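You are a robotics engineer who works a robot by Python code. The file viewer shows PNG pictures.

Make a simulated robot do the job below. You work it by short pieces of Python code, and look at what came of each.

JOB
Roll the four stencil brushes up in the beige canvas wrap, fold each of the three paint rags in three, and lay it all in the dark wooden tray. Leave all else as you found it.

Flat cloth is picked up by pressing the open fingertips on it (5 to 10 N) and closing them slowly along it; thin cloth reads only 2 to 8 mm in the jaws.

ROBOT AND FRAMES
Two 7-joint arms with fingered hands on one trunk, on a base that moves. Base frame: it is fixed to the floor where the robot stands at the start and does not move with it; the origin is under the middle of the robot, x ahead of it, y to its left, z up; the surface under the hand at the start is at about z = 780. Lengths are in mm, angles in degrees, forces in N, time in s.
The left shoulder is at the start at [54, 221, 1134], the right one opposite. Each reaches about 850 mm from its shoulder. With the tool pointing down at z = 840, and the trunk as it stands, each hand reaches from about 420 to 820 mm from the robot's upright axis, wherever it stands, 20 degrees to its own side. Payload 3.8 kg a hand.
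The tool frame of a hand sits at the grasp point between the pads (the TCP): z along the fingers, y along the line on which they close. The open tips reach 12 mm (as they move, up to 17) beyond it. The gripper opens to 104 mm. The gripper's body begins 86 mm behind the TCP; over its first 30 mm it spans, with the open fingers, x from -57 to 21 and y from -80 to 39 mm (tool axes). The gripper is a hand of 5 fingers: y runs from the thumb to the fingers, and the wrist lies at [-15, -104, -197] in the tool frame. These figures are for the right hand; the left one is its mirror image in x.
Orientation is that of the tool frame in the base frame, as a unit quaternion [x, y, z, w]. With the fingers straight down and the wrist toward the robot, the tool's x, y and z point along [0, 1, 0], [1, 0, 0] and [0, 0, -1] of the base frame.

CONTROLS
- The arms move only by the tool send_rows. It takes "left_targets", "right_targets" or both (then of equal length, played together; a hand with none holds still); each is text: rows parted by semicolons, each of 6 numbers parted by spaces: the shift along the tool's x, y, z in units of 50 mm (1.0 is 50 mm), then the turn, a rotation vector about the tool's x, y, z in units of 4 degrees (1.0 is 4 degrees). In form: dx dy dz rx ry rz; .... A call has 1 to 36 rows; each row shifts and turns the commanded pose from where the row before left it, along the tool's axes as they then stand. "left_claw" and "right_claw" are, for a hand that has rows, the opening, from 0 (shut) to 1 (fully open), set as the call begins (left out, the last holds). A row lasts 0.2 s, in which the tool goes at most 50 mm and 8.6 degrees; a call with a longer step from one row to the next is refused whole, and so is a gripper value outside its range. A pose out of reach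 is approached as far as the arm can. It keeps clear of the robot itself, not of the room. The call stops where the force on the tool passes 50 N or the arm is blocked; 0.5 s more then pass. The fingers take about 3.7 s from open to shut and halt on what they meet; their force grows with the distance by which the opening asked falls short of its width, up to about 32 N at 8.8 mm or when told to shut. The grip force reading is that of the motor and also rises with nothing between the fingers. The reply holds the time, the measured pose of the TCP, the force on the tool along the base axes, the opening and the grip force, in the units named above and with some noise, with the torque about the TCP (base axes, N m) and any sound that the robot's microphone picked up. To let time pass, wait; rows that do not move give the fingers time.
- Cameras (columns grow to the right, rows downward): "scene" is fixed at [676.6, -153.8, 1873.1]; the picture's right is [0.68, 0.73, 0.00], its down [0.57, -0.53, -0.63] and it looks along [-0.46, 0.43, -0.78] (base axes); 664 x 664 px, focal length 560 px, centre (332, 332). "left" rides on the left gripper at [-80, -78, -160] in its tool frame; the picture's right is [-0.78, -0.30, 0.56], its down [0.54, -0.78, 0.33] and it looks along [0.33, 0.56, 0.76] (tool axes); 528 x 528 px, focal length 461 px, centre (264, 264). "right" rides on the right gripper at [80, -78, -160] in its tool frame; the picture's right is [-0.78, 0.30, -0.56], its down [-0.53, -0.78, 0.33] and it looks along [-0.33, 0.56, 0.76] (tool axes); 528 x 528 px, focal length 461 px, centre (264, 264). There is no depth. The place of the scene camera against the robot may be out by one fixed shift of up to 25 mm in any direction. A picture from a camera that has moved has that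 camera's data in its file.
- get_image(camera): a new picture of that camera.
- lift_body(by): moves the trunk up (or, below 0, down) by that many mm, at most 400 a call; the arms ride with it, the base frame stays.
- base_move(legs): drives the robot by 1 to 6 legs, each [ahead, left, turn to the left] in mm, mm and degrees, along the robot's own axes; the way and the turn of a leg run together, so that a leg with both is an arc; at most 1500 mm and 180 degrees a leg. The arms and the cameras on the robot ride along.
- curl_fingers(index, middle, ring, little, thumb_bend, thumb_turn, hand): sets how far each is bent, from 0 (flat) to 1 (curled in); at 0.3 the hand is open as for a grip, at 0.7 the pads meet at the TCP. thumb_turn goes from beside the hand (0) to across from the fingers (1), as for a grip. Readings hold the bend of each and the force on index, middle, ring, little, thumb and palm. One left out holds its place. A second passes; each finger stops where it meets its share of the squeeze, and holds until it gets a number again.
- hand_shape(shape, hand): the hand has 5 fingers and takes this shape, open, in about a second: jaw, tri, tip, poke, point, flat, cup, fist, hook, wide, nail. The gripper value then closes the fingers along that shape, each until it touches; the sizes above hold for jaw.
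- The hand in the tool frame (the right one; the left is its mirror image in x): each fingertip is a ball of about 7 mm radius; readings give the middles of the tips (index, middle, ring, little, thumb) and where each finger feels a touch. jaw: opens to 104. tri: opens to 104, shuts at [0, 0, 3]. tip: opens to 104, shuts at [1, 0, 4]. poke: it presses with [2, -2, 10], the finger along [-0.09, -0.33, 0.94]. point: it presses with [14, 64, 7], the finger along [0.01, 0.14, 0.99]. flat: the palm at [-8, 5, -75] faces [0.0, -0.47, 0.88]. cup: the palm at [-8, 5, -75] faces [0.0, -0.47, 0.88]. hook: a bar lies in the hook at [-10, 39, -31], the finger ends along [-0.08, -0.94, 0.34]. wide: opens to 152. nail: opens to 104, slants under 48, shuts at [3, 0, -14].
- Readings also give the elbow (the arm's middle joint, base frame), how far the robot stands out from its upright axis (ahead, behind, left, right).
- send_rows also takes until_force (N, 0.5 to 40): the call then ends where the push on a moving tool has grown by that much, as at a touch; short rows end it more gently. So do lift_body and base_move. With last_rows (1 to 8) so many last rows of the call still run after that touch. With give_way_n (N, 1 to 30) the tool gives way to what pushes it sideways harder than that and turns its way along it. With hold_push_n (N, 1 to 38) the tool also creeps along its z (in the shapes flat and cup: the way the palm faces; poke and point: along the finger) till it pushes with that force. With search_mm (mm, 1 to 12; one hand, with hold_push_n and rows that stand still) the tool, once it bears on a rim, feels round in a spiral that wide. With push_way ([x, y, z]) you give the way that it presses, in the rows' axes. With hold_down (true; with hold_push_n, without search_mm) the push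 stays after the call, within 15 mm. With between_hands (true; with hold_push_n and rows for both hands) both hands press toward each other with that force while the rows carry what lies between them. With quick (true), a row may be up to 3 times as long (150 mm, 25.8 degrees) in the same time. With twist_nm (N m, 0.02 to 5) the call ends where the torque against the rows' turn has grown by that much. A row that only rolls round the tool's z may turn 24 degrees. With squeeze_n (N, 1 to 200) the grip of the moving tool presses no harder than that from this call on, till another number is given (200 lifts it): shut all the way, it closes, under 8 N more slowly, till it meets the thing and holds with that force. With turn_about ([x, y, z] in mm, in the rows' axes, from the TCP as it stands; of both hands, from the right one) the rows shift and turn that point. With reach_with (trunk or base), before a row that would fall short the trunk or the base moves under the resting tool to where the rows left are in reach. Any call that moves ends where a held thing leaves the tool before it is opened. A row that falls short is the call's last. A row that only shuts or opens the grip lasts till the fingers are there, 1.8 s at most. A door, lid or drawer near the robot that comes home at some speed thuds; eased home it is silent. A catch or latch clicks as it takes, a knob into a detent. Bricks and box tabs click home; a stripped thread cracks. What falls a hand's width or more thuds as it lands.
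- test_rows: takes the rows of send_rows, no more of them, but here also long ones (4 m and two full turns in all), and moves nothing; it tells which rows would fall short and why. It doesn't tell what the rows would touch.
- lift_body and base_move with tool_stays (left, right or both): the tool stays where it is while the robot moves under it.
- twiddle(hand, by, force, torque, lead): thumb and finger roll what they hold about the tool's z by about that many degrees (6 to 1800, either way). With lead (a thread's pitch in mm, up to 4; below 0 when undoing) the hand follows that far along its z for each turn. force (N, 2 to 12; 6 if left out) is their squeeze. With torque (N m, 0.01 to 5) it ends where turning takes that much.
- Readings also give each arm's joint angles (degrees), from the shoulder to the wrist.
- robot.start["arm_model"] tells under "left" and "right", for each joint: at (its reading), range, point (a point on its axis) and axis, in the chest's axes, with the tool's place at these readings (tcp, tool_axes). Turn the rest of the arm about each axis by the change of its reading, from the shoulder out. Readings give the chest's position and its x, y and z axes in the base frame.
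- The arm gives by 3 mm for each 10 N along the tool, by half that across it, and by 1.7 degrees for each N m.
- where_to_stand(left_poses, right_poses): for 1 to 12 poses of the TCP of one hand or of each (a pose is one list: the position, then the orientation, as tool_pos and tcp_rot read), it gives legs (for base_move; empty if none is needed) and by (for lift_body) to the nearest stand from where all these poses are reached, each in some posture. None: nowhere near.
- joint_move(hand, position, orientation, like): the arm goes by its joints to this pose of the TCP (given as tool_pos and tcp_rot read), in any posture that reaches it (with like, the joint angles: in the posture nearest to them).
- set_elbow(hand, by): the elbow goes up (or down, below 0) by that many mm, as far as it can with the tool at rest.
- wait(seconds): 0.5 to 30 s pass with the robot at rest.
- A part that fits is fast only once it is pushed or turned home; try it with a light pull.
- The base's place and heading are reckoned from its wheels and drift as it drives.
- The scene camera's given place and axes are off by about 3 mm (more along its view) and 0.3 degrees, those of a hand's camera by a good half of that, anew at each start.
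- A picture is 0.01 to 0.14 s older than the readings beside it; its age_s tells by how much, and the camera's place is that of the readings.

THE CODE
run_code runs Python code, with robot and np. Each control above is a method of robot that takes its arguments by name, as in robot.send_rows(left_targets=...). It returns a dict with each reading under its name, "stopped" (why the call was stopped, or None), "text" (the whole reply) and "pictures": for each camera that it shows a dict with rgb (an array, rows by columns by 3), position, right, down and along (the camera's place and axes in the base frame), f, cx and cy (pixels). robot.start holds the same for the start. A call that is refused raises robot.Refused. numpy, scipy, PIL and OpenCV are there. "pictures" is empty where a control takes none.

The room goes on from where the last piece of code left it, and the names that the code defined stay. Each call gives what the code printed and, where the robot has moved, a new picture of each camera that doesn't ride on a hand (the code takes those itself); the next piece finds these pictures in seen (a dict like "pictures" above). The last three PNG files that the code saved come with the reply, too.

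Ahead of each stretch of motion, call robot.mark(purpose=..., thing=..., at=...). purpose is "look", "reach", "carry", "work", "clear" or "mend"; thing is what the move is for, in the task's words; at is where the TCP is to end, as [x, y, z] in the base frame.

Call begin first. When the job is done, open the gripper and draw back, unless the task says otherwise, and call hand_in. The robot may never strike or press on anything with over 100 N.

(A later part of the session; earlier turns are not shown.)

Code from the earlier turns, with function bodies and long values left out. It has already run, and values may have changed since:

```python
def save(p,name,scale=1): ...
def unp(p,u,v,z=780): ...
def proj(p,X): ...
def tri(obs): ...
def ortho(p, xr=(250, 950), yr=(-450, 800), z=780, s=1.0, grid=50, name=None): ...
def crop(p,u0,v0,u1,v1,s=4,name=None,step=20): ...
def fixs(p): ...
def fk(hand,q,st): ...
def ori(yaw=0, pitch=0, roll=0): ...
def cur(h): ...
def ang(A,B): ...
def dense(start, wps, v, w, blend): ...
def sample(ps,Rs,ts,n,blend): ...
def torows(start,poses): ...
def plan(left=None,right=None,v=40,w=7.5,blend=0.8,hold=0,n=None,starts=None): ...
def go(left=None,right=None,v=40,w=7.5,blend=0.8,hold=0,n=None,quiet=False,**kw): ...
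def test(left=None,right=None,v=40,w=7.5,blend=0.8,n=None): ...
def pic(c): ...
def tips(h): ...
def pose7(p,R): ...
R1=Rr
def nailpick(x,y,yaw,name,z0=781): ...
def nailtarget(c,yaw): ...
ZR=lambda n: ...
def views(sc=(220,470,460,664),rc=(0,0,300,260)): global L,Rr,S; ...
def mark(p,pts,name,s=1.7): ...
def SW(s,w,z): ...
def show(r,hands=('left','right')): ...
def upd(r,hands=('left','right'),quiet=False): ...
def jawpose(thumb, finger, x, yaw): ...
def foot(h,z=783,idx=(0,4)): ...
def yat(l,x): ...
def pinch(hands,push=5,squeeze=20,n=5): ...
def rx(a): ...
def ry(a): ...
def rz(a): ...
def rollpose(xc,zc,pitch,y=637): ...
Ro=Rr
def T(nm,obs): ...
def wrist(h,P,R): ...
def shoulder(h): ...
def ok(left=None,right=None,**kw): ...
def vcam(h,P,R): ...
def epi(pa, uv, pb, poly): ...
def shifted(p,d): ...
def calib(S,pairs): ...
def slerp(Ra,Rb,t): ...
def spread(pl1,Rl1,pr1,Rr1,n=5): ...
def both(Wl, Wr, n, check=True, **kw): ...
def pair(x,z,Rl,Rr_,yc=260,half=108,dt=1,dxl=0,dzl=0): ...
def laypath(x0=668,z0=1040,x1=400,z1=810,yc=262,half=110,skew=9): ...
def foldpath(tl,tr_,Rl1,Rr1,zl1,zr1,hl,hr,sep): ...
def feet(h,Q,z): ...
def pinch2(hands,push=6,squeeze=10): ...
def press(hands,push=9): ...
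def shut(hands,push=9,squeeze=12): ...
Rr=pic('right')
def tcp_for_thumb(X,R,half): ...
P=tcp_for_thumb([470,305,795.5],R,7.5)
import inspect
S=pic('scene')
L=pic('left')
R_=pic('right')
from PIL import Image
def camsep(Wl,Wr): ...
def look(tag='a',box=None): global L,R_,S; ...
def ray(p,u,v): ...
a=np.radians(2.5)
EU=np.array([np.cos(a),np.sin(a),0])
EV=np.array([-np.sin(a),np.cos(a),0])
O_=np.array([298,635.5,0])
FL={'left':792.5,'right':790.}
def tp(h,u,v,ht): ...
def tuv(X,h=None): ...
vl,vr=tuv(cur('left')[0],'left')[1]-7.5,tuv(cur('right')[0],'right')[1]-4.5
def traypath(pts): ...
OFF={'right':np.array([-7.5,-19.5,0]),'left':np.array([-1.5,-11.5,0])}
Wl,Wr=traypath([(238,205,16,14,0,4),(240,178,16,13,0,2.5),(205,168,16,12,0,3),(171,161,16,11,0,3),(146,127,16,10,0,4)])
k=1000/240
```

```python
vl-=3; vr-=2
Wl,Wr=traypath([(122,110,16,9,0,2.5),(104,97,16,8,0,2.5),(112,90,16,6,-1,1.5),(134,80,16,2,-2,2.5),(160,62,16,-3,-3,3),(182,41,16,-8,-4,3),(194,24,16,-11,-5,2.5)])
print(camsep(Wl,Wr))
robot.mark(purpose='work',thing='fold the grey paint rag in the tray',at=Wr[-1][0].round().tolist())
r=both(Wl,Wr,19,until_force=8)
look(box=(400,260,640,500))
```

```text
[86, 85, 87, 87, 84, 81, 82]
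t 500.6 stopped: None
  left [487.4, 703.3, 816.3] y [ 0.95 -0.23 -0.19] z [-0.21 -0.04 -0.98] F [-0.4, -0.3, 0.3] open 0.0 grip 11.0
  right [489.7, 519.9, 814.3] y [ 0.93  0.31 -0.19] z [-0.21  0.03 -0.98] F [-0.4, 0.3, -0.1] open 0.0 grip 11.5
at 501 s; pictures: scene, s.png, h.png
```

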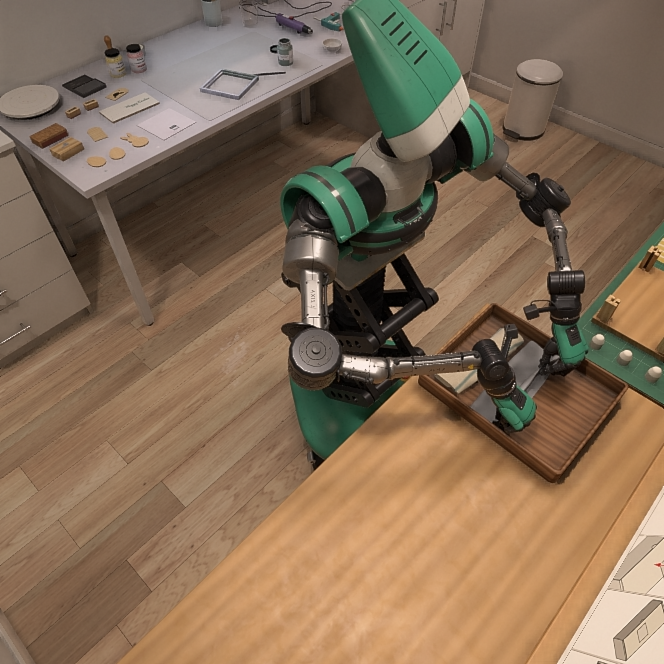

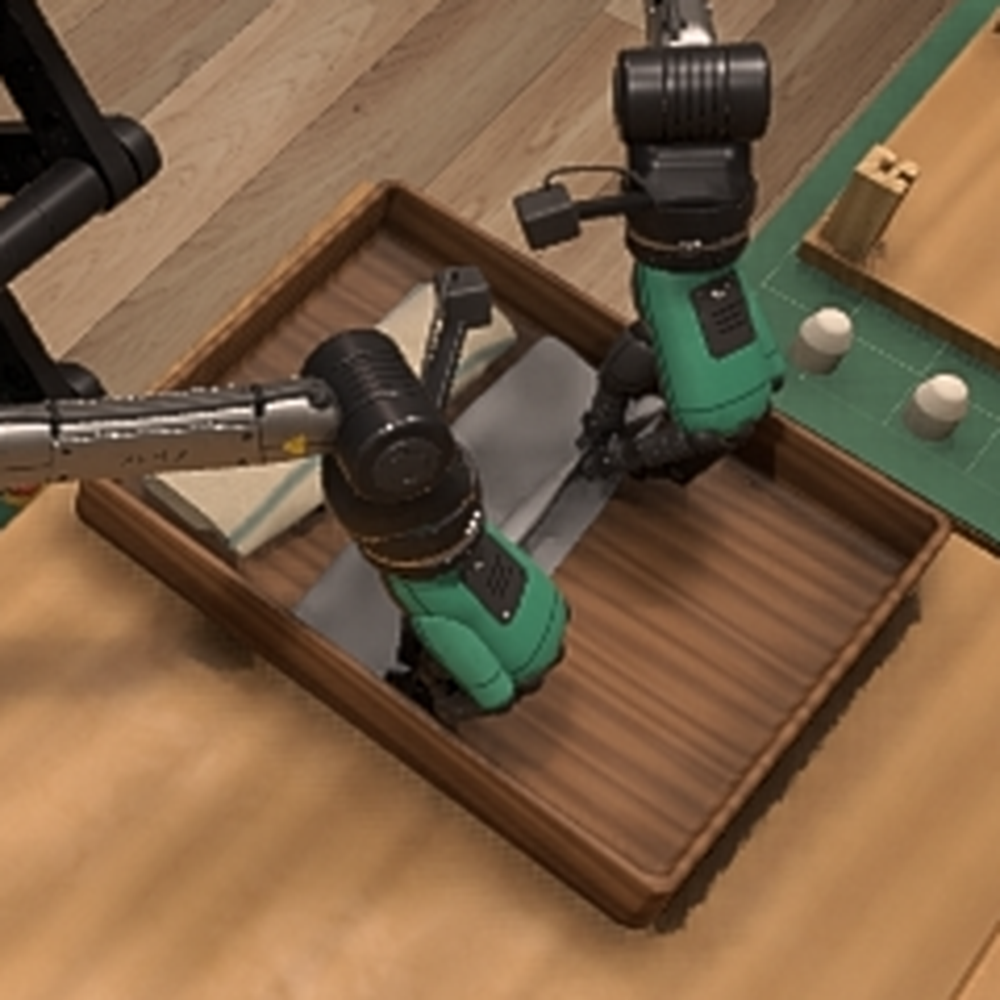

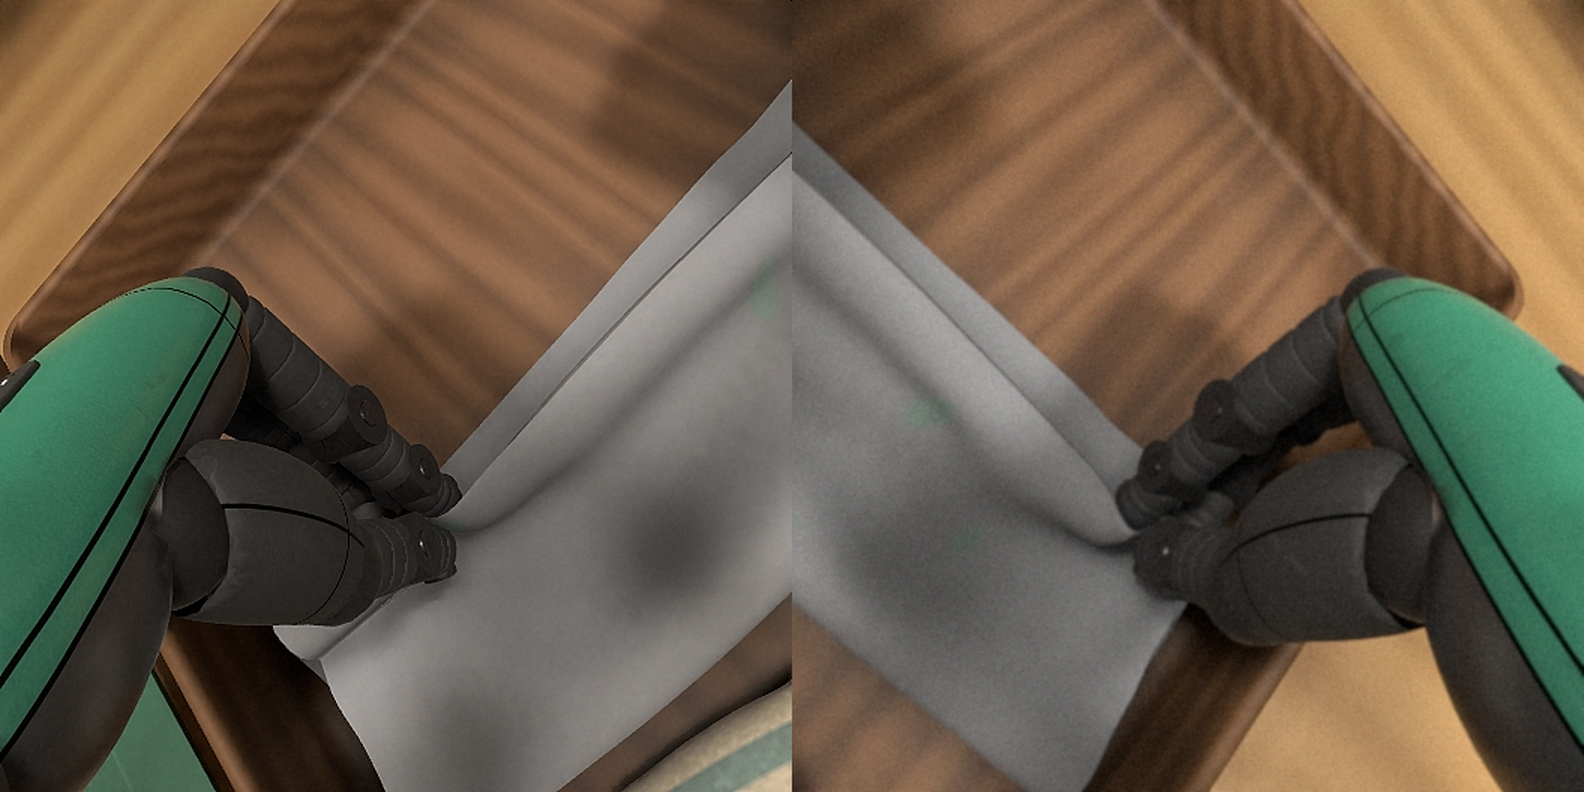

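```python
def hl(u,v,ht): return tuv(unp(L,u/1.5,v/1.5,FL['left']+ht),'left')
def hr(u,v,ht): return tuv(unp(R_,(u-792)/1.5,v/1.5,FL['right']+ht),'right')
print('edge L',hl(445,462,2),hl(620,268,2),hl(790,80,2)); print('edge R',hr(1140,445,2),hr(960,272,2),hr(795,125,2))
print('c2 L',hl(560,790,5),hl(790,600,5),'R',hr(1030,790,5),hr(795,600,5))
print('c1 L',hl(470,490,24),hl(790,155,22),'R',hr(1115,495,24),hr(795,168,22))
print('side L',hl(385,790,5),'R',hr(1088,790,5))
```

```text
edge L [208.1  55.3   2. ] [212.2 -22.9   2. ] [215.7 -92.4   2. ]
edge R [213.  -86.3   2. ] [211.1 -11.8   2. ] [207.2  46.9   2. ]
c2 L [121.7  89.2   5. ] [120.   14.1   5. ] R [ 123.4 -124.5    5. ] [121.1 -48.5   5. ]
c1 L [189.3  51.4  24. ] [193.4 -65.4  22. ] R [189.2 -86.7  24. ] [191.9  28.   22. ]
side L [150.  130.6   5. ] R [ 132.2 -137.5    5. ]
at 501 s; pictures: none, as the robot has not moved
```

```python
Wl,Wr=traypath([(200,19,16,-13,-5,1)])
r=both(Wl,Wr,2)
robot.mark(purpose='clear',thing='grey paint rag',at=tp('right',240,vr,120).round().tolist())
r=upd(robot.send_rows(left_targets=ZR(3),right_targets=ZR(3),left_claw=0.2,right_claw=0.2))
Wl,Wr=traypath([(215,20,16,-12,-5,2),(232,23,16,-10,-5,2),(242,45,16,-6,-4,2),(240,120,16,5,-2,4)])
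r=both(Wl,Wr,10)
look(box=(400,260,640,500))
```

```text
t 501.7 stopped: None
  left [493.8, 703.7, 812.1] y [ 0.95 -0.22 -0.22] z [-0.24 -0.04 -0.97] F [-0.4, -0.2, 0.2] open 0.0 grip 11.9
  right [494.4, 520.6, 808.9] y [ 0.93  0.31 -0.22] z [-0.23  0.01 -0.97] F [-0.2, 0.3, 0.2] open 0.0 grip 11.3
t 503.2 stopped: None
  left [493.8, 703.8, 812.0] y [ 0.95 -0.22 -0.22] z [-0.24 -0.04 -0.97] F [-0.19, -0.27, 0.34] open 21.1 grip 0.1
  right [494.4, 520.6, 808.6] y [ 0.93  0.31 -0.22] z [-0.23  0.01 -0.97] F [-0.26, 0.4, 0.12] open 21.6 grip 0.1
t 505.7 stopped: None
  left [533.2, 705.1, 912.0] y [ 0.97 -0.23  0.09] z [ 0.08 -0.05 -1.  ] F [-0.3, -0.5, 0.4] open 21.1 grip 0.0
  right [535.5, 522.2, 910.0] y [0.94 0.32 0.08] z [ 0.07  0.06 -1.  ] F [-0.1, 0.4, 0.1] open 21.6 grip 0.0
at 506 s; pictures: scene, s.png, h.png
```

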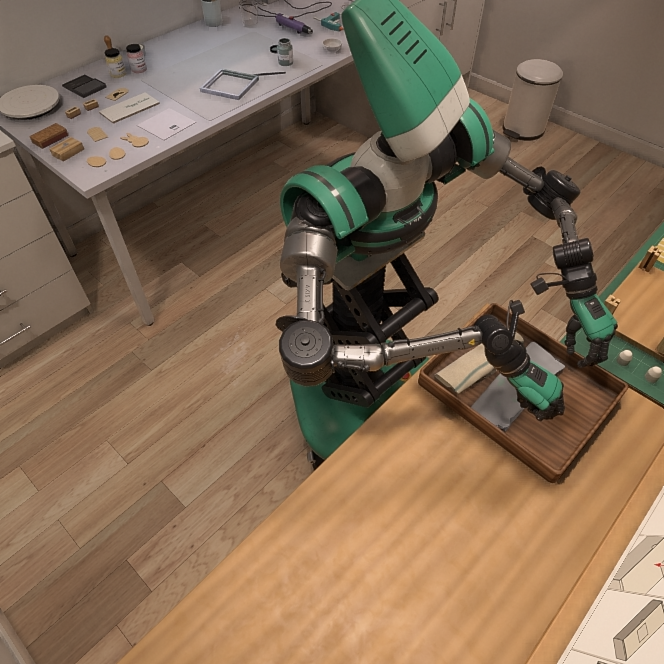

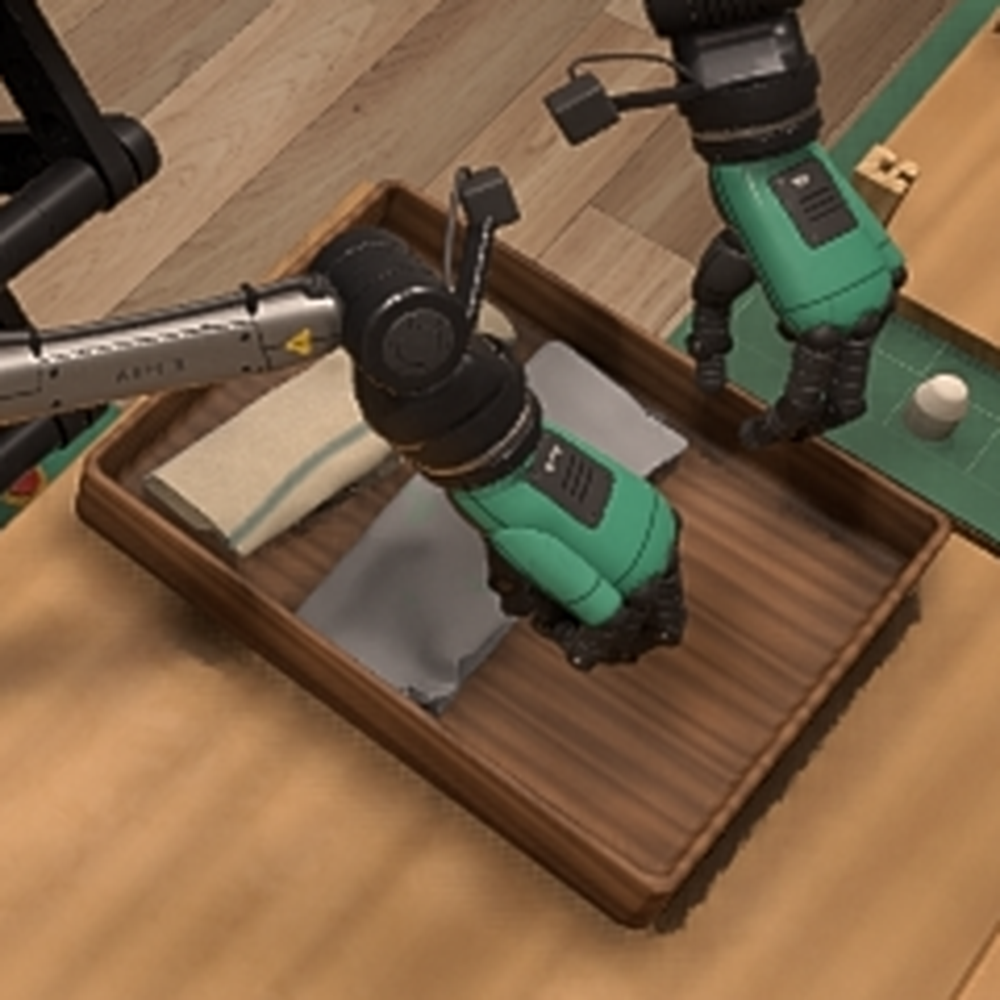

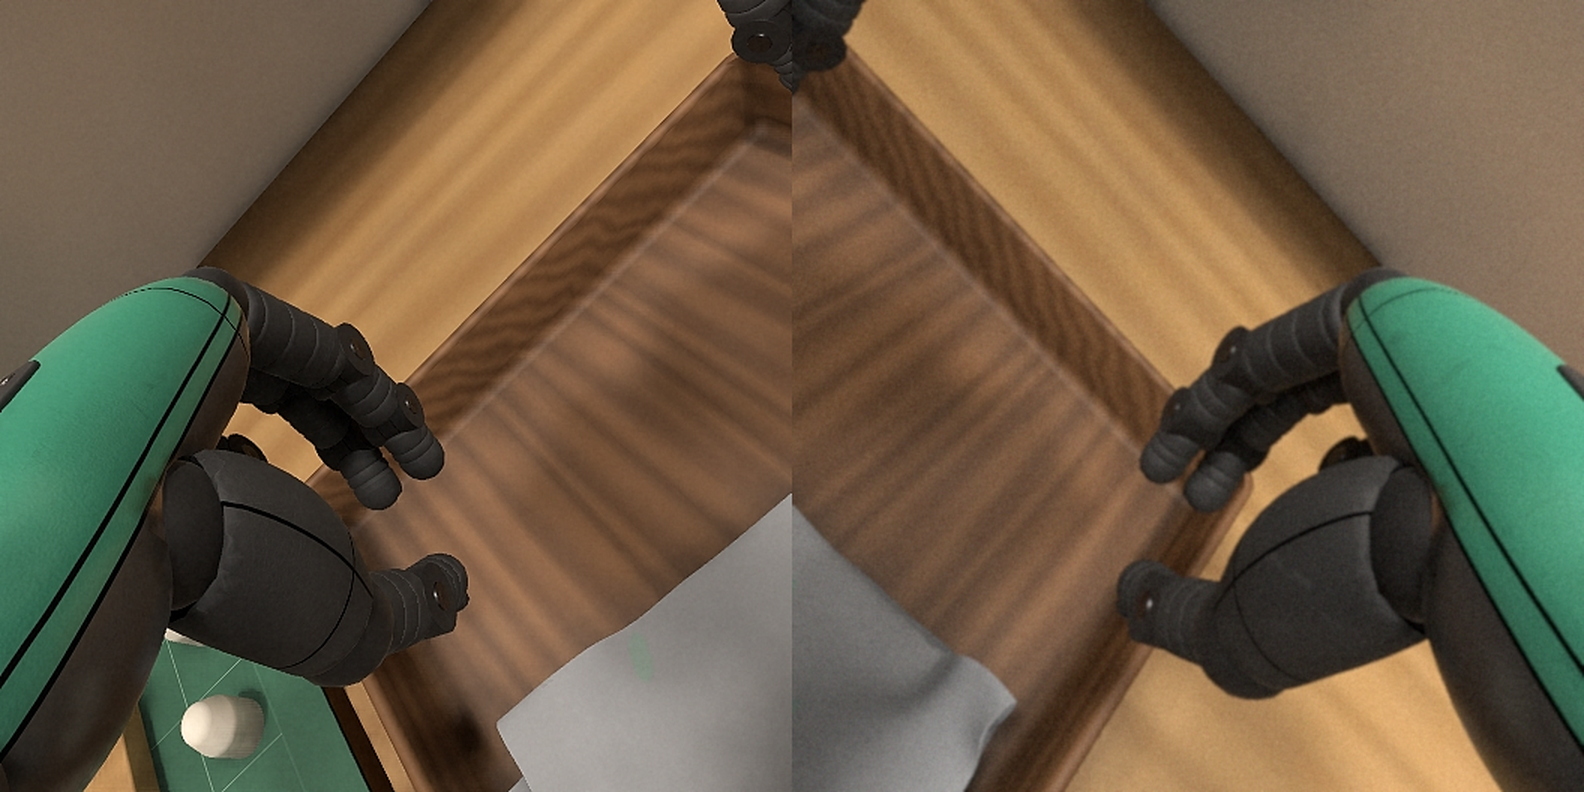

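```python
robot.mark(purpose='reach',thing='orange paint rag',at=[550,200,910])
r=upd(robot.base_move(legs=[[22,-321,0]]))
print(r['robot x, y, heading'])
look(box=(400,260,640,500))
L0,R0,S0=L,R_,S
```

```text
t 508.4 stopped: None
  left [548.9, 378.3, 911.5] y [ 0.97 -0.24  0.09] z [ 0.08 -0.05 -1.  ] F [-0.4, -0.3, 0.1] open 21.1 grip 0.0
  right [550.6, 196.3, 909.5] y [0.95 0.31 0.08] z [ 0.07  0.06 -1.  ] F [-0.3, 0.4, 0.3] open 21.6 grip 0.1
[-12.2, 316.4, -1.2]
at 508 s; pictures: scene, s.png, h.png
```

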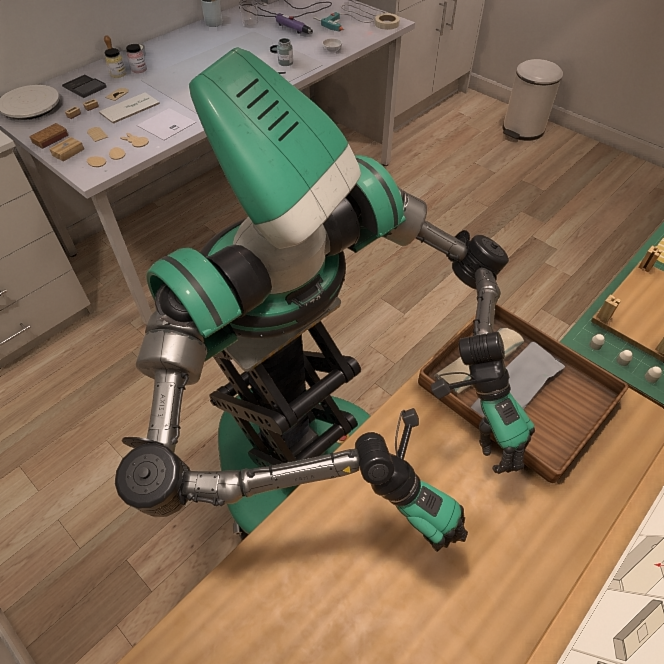

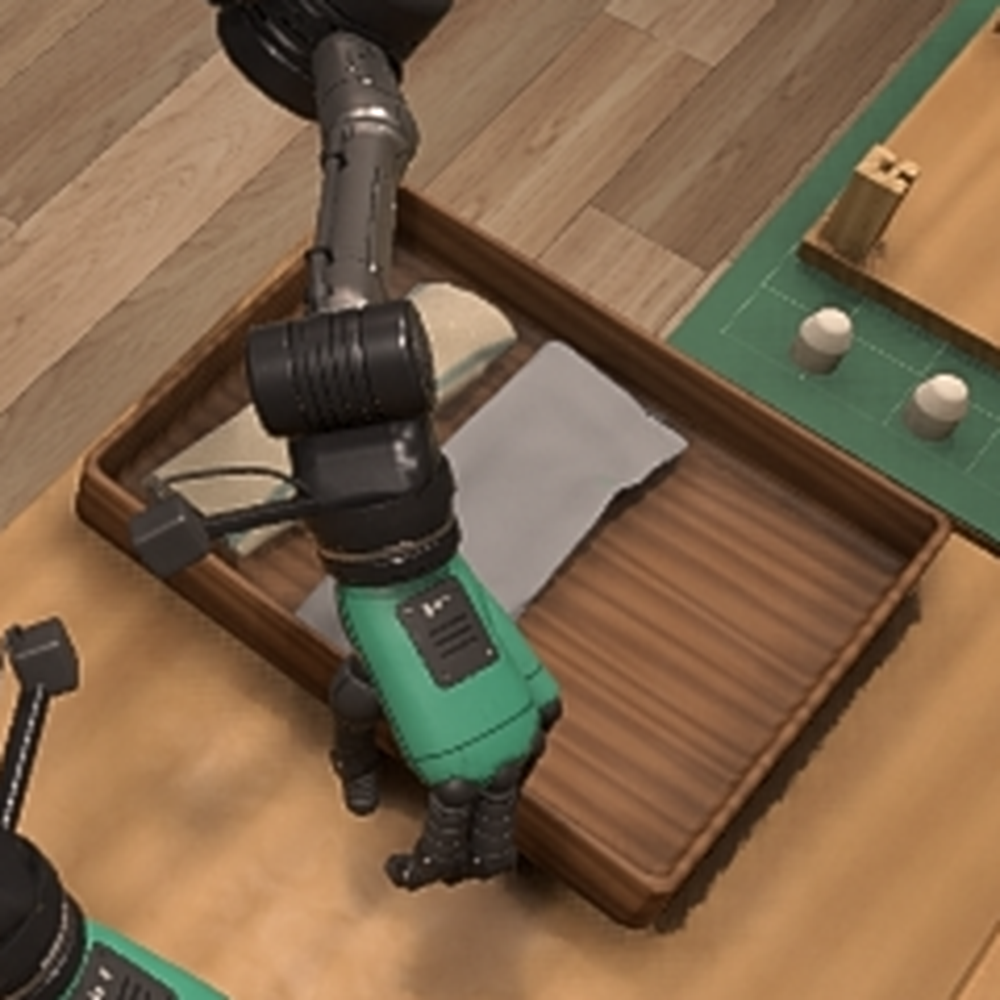

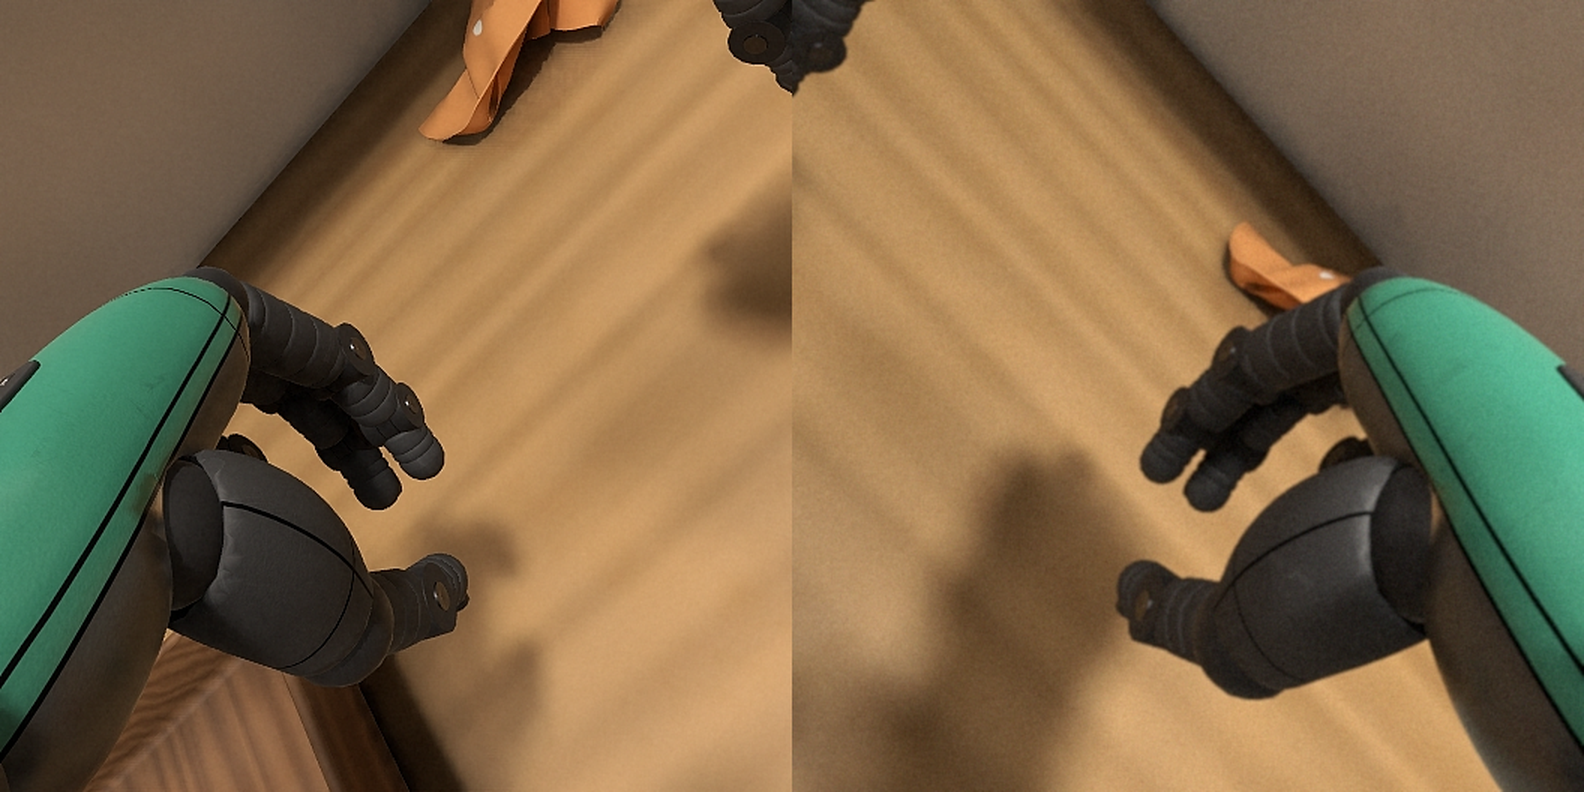

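```python
pics={k:v for k,v in globals().items() if isinstance(v,dict) and 'rgb' in v and v['rgb'].shape[0]==528}
out=[]
seenid=set()
for k,p in pics.items():
    if id(p['rgb']) in seenid: continue
    seenid.add(id(p['rgb']))
    im=p['rgb'].astype(int); m=(im[...,0]>170)&(im[...,0]-im[...,1]>65)&(im[...,1]-im[...,2]>30)&(im[...,1]>80)
    b=(im[...,2]-im[...,0]>35)&(im[...,2]>90)&(im[...,2]>im[...,1]+15)
    out.append((k,int(m.sum()),int(b.sum()),np.round(p['position']).tolist()))
for o in sorted(out,key=lambda o:-o[1])[:12]: print(o)
print()
for o in sorted(out,key=lambda o:-o[2])[:8]: print(o)
```

```text
('Ro', 7333, 5723, [492.0, 148.0, 1005.0])
('Rr', 5835, 2, [448.0, 211.0, 1020.0])
('L', 2593, 0, [443.0, 327.0, 1066.0])
('Rr0', 2331, 0, [396.0, -186.0, 1017.0])
('R_a', 1949, 0, [453.0, -308.0, 1052.0])
('R0', 1270, 0, [442.0, 238.0, 1064.0])
('Rg2', 547, 0, [504.0, 308.0, 993.0])
('L1', 145, 0, [338.0, 200.0, 995.0])
('R1', 0, 11985, [463.0, -90.0, 1159.0])
('Lg', 0, 0, [466.0, 472.0, 1006.0])
('Lg2', 0, 0, [596.0, 456.0, 1005.0])
('Lt1', 0, 1427, [515.0, 438.0, 1012.0])

('R1', 0, 11985, [463.0, -90.0, 1159.0])
('Ro', 7333, 5723, [492.0, 148.0, 1005.0])
('Lt1', 0, 1427, [515.0, 438.0, 1012.0])
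('Rr', 5835, 2, [448.0, 211.0, 1020.0])
('R0', 1270, 0, [442.0, 238.0, 1064.0])
('L', 2593, 0, [443.0, 327.0, 1066.0])
('L1', 145, 0, [338.0, 200.0, 995.0])
('R_a', 1949, 0, [453.0, -308.0, 1052.0])
at 508 s; pictures: none, as the robot has not moved
```

```python
Image.fromarray(np.hstack([Ro['rgb'],R1['rgb']])).resize((1584,792),Image.LANCZOS).save('/tmp/c1.png')
ortho(Ro,xr=(740,1000),yr=(30,330),z=790,s=3.2,grid=50,name='/tmp/c2.png')
ortho(Rr,xr=(740,1000),yr=(30,330),z=790,s=3.2,grid=50,name='/tmp/c3.png')
```

```text
at 508 s; pictures: c1.png, c2.png, c3.png
```

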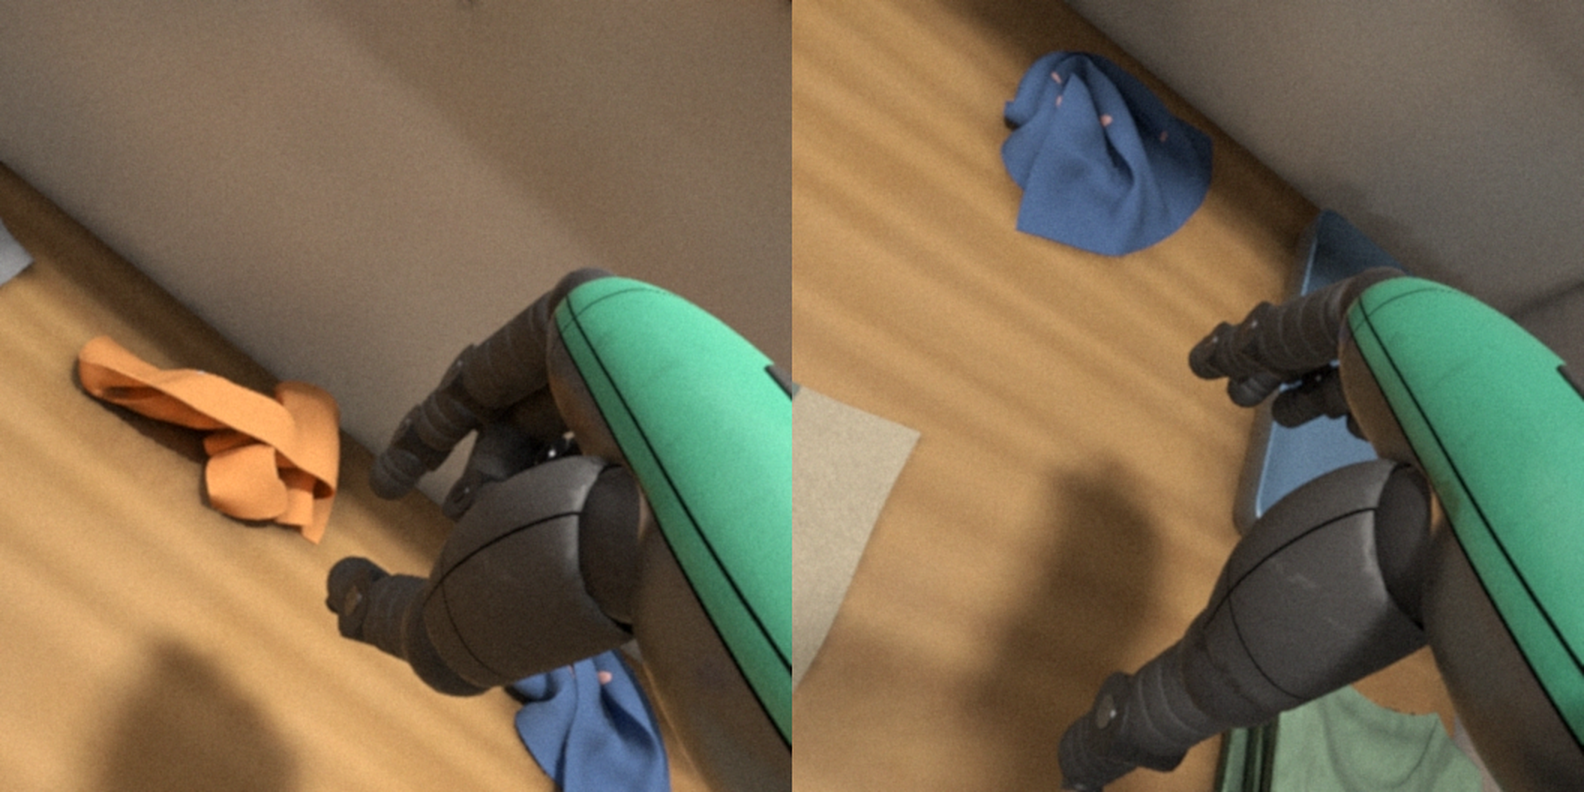

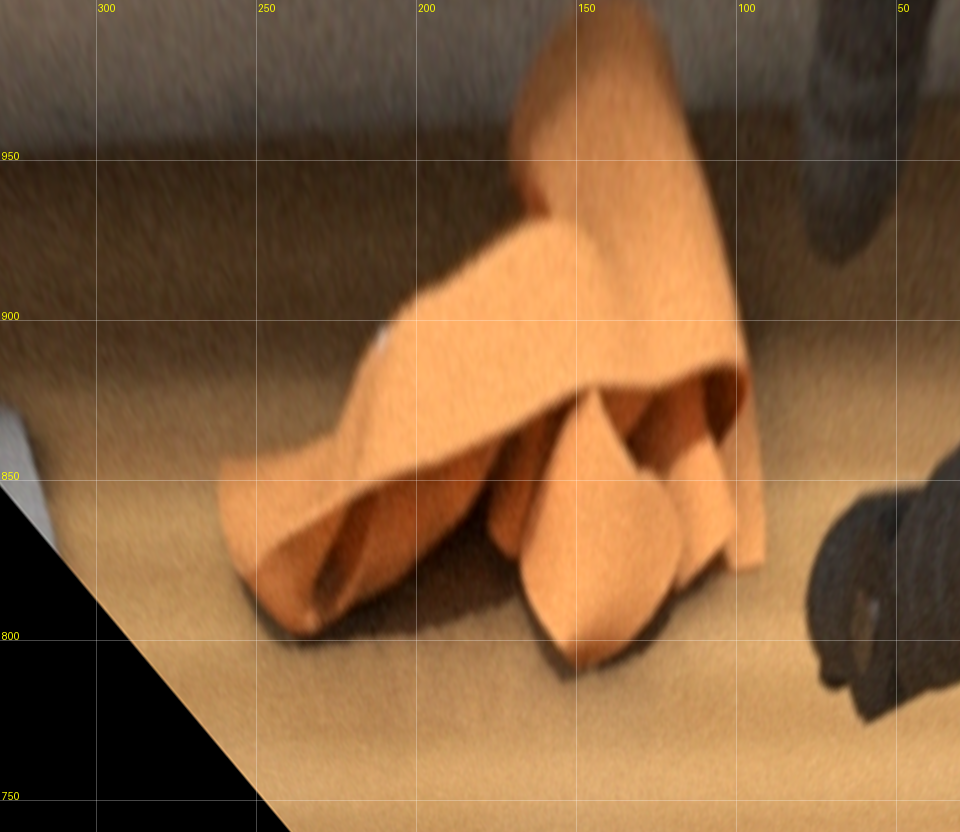

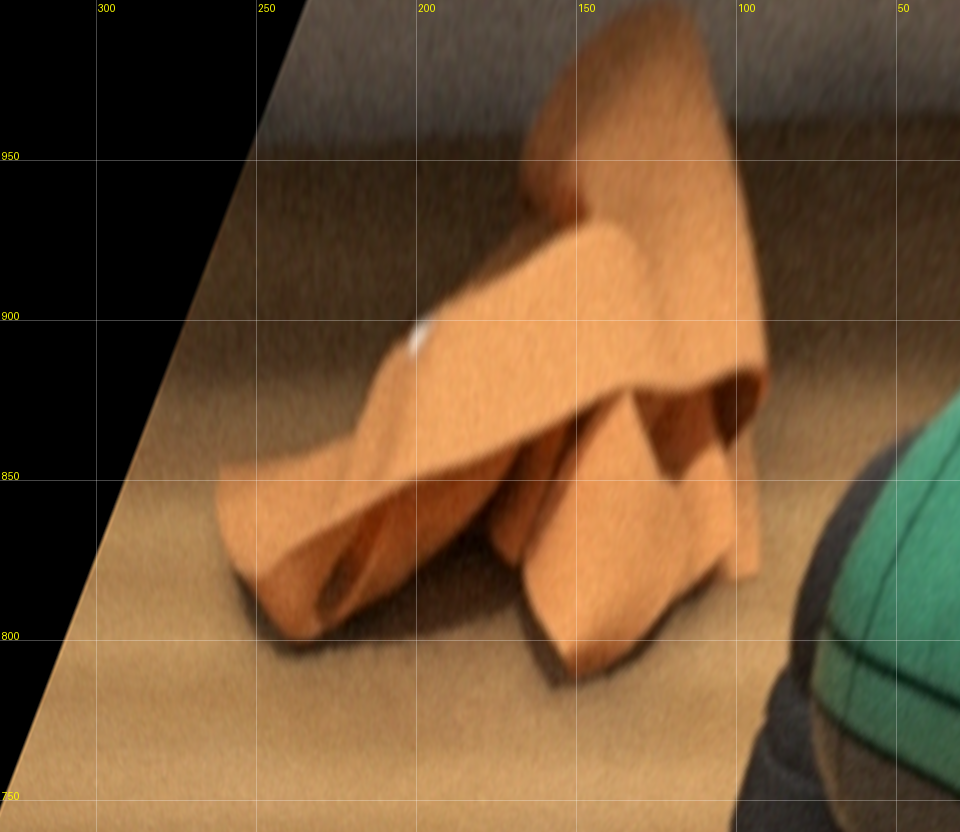

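```python
P=np.array([735,112,885.]); Rq=ori(0,30)
print(test(right=[(P,Rq)]))
robot.mark(purpose='reach',thing='orange paint rag',at=[821,144,822])
r=go(right=[(P,Rq)],right_claw=0.3)
R1o=pic('right'); 
crop(R1o,0,130,330,460,s=3.2,name='/tmp/c1.png')
```

```text
Traceback (most recent call last):
  File "code167", line 1, in <module>
    P=np.array([735,112,885.]); Rq=ori(0,30)
                                   ~~~^^^^^^
  File "code5", line 6, in ori
    return Rot.from_euler('z',yaw,degrees=True).as_matrix()@R0@Rot.from_euler('x',-pitch,degrees=True).as_matrix()@Rot.from_euler('y',roll,degrees=True).as_matrix()
           ~~~~~~~~~~~~~~~~~~~~~~~~~~~~~~~~~~~~~~~~~~~~~~~~^~~
ValueError: matmul: Input operand 1 does not have enough dimensions (has 0, gufunc core with signature (n?,k),(k,m?)->(n?,m?) requires 1)
at 508 s; pictures: none, as the robot has not moved
```

```python
R0pic=R0; R0=np.array([[0,1,0],[1,0,0],[0,0,-1.]])
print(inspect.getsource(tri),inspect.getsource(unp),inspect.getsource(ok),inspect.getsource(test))
print(ori(18.5,5,2).round(2),cur('right')[1].round(2))
P=np.array([735,112,885.]); Rq=ori(0,30)
print(ok(right=[(P,Rq)]))
```

```text
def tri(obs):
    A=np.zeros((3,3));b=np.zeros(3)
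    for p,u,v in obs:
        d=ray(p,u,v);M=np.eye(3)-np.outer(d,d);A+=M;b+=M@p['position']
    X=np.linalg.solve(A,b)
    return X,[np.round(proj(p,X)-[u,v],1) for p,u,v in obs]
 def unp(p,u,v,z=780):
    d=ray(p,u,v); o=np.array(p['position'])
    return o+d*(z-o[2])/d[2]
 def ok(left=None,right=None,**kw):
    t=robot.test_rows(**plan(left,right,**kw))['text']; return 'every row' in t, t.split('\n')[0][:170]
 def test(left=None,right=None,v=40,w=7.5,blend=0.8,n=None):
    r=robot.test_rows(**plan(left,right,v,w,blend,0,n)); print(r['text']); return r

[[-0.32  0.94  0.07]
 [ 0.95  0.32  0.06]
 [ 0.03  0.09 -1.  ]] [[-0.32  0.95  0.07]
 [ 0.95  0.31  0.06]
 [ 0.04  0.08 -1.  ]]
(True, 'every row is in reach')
at 508 s; pictures: scene
```

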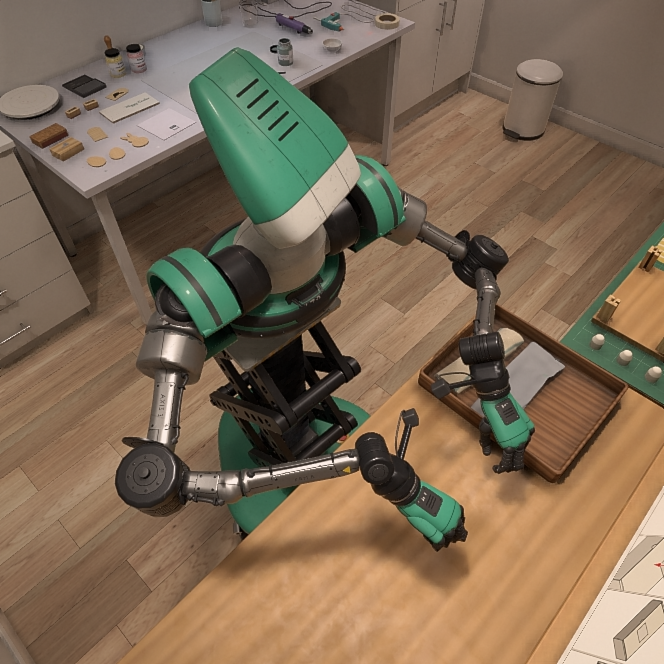

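```python
robot.mark(purpose='reach',thing='orange paint rag',at=[821,144,822])
r=go(right=[(P,Rq)],right_claw=0.3)
Ro1=pic('right'); 
crop(Ro1,0,130,330,460,s=3.2,name='/tmp/c1.png')
```

```text
t 510.3 stopped: None
  right [734.9, 112.6, 885.7] y [0.87 0.   0.5 ] z [ 0.5  -0.   -0.87] F [-0.4, 0.2, 0.7] open 30.4 grip 0.1
at 510 s; pictures: scene, c1.png
```

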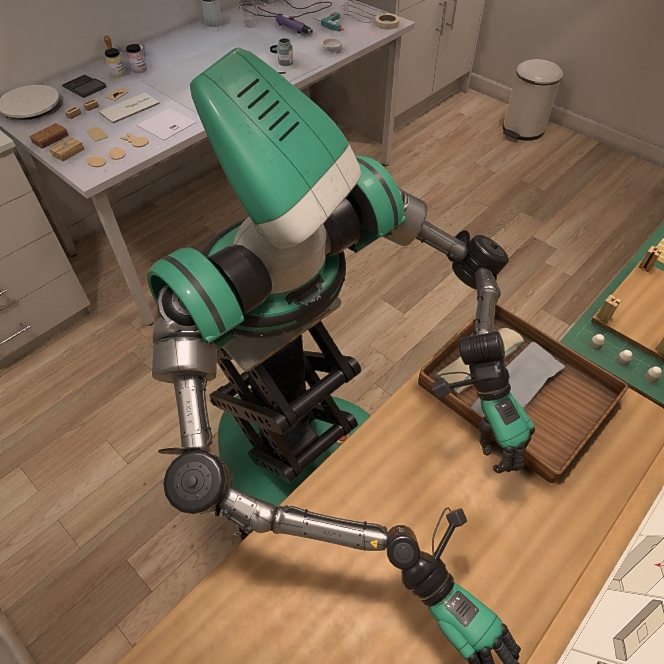

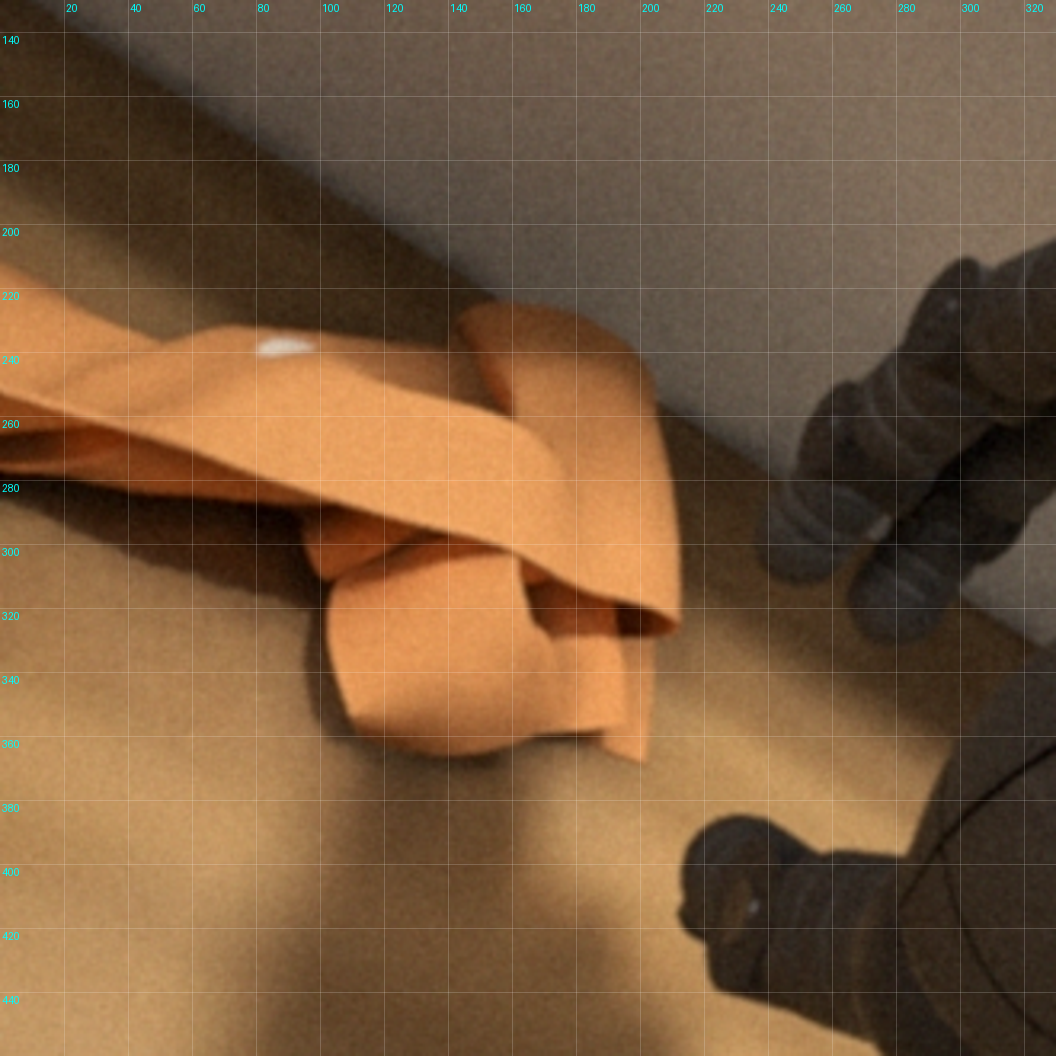

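```python
import cv2
def avg(c,n=6):
    ps=[pic(c) for _ in range(n)]; p=dict(ps[0]); p['rgb']=np.mean([q['rgb'] for q in ps],0).round().astype(np.uint8); return p
def sharp(p,s=2.0,k=1.5):
    q=dict(p); f=p['rgb'].astype(np.float32); q['rgb']=np.clip(f+k*(f-cv2.GaussianBlur(f,(0,0),s)),0,255).astype(np.uint8); return q
Ro1=avg('right',8)
crop(sharp(Ro1),80,270,230,385,s=7,name='/tmp/c1.png',step=10)
crop(sharp(Ro,1.5,1),120,270,240,375,s=8,name='/tmp/c2.png',step=10)
u,v=proj(Rr,np.array([821,144,810])); print(u,v)
crop(sharp(Rr,1.5,1),int(u)-55,int(v)-45,int(u)+55,int(v)+55,s=8,name='/tmp/c3.png',step=10)
```

```text
344.75803086303637 121.87972554920103
at 510 s; pictures: c1.png, c2.png, c3.png
```

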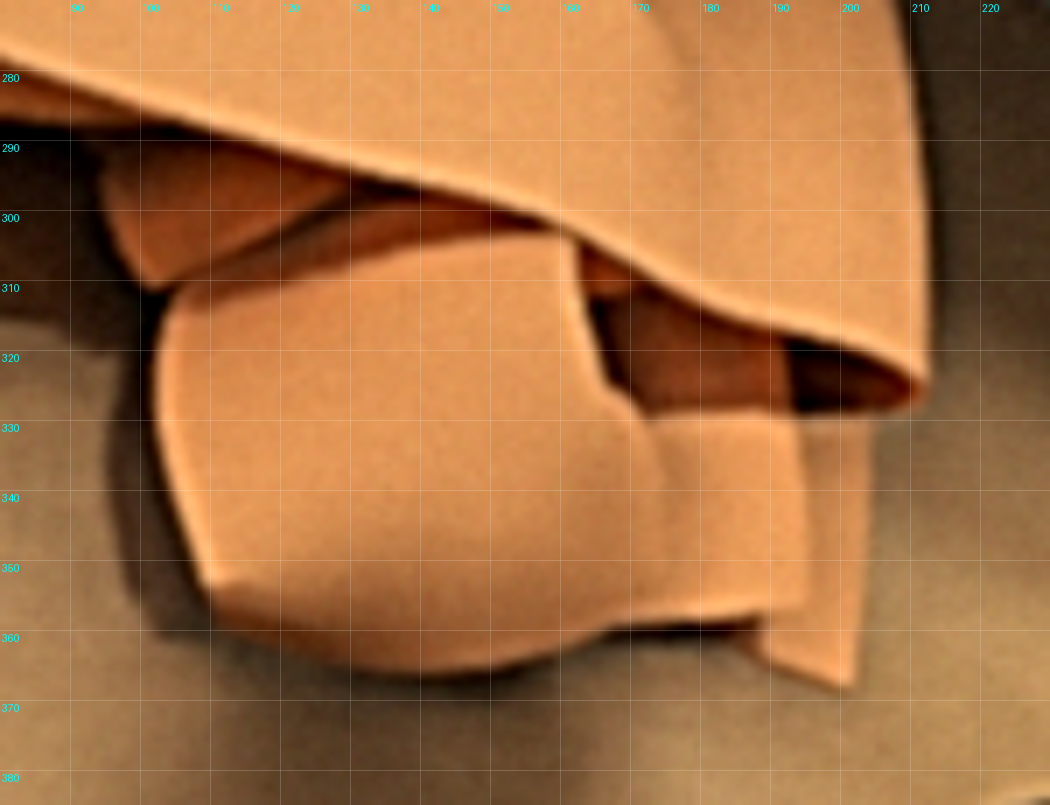

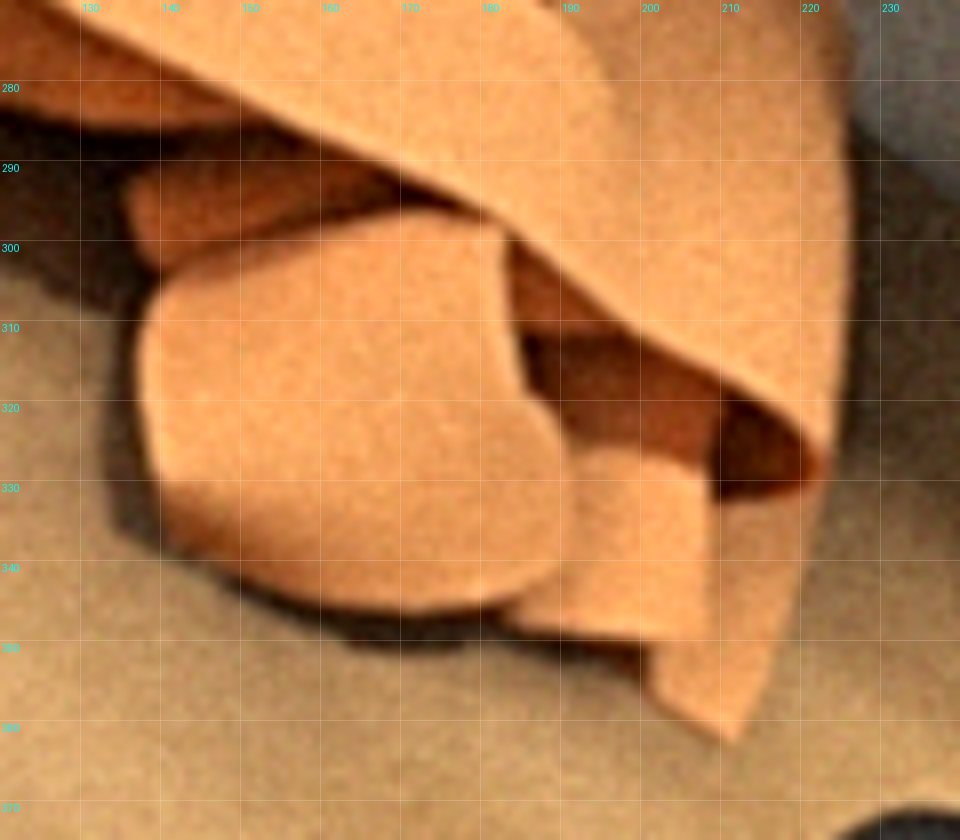

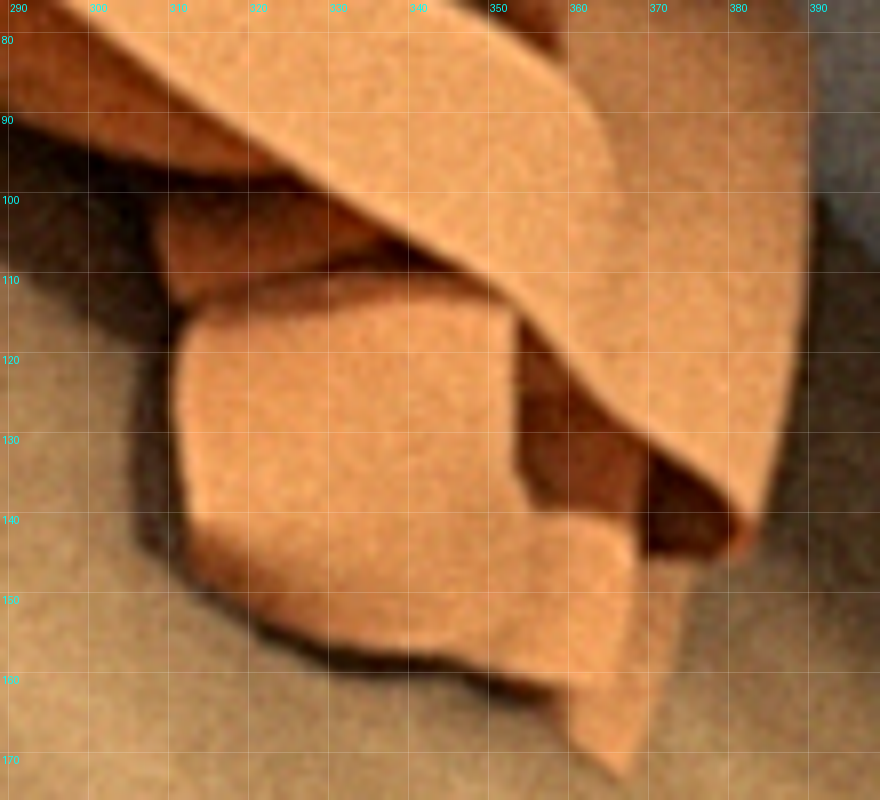

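```python
Lo1=avg('left',6)
crop(Lo1,260,0,430,120,s=7,name='/tmp/c1.png',step=10)
crop(sharp(Ro1),0,190,130,330,s=7,name='/tmp/c2.png',step=10)
u,v=proj(Rr,np.array([830,240,800])); print(u,v)
crop(sharp(Rr,1.5,1),int(u)-55,max(0,int(v)-55),int(u)+75,int(v)+55,s=8,name='/tmp/c3.png',step=10)
```

```text
263.6170973912345 44.057154956582195
at 510 s; pictures: c1.png, c2.png, c3.png
```

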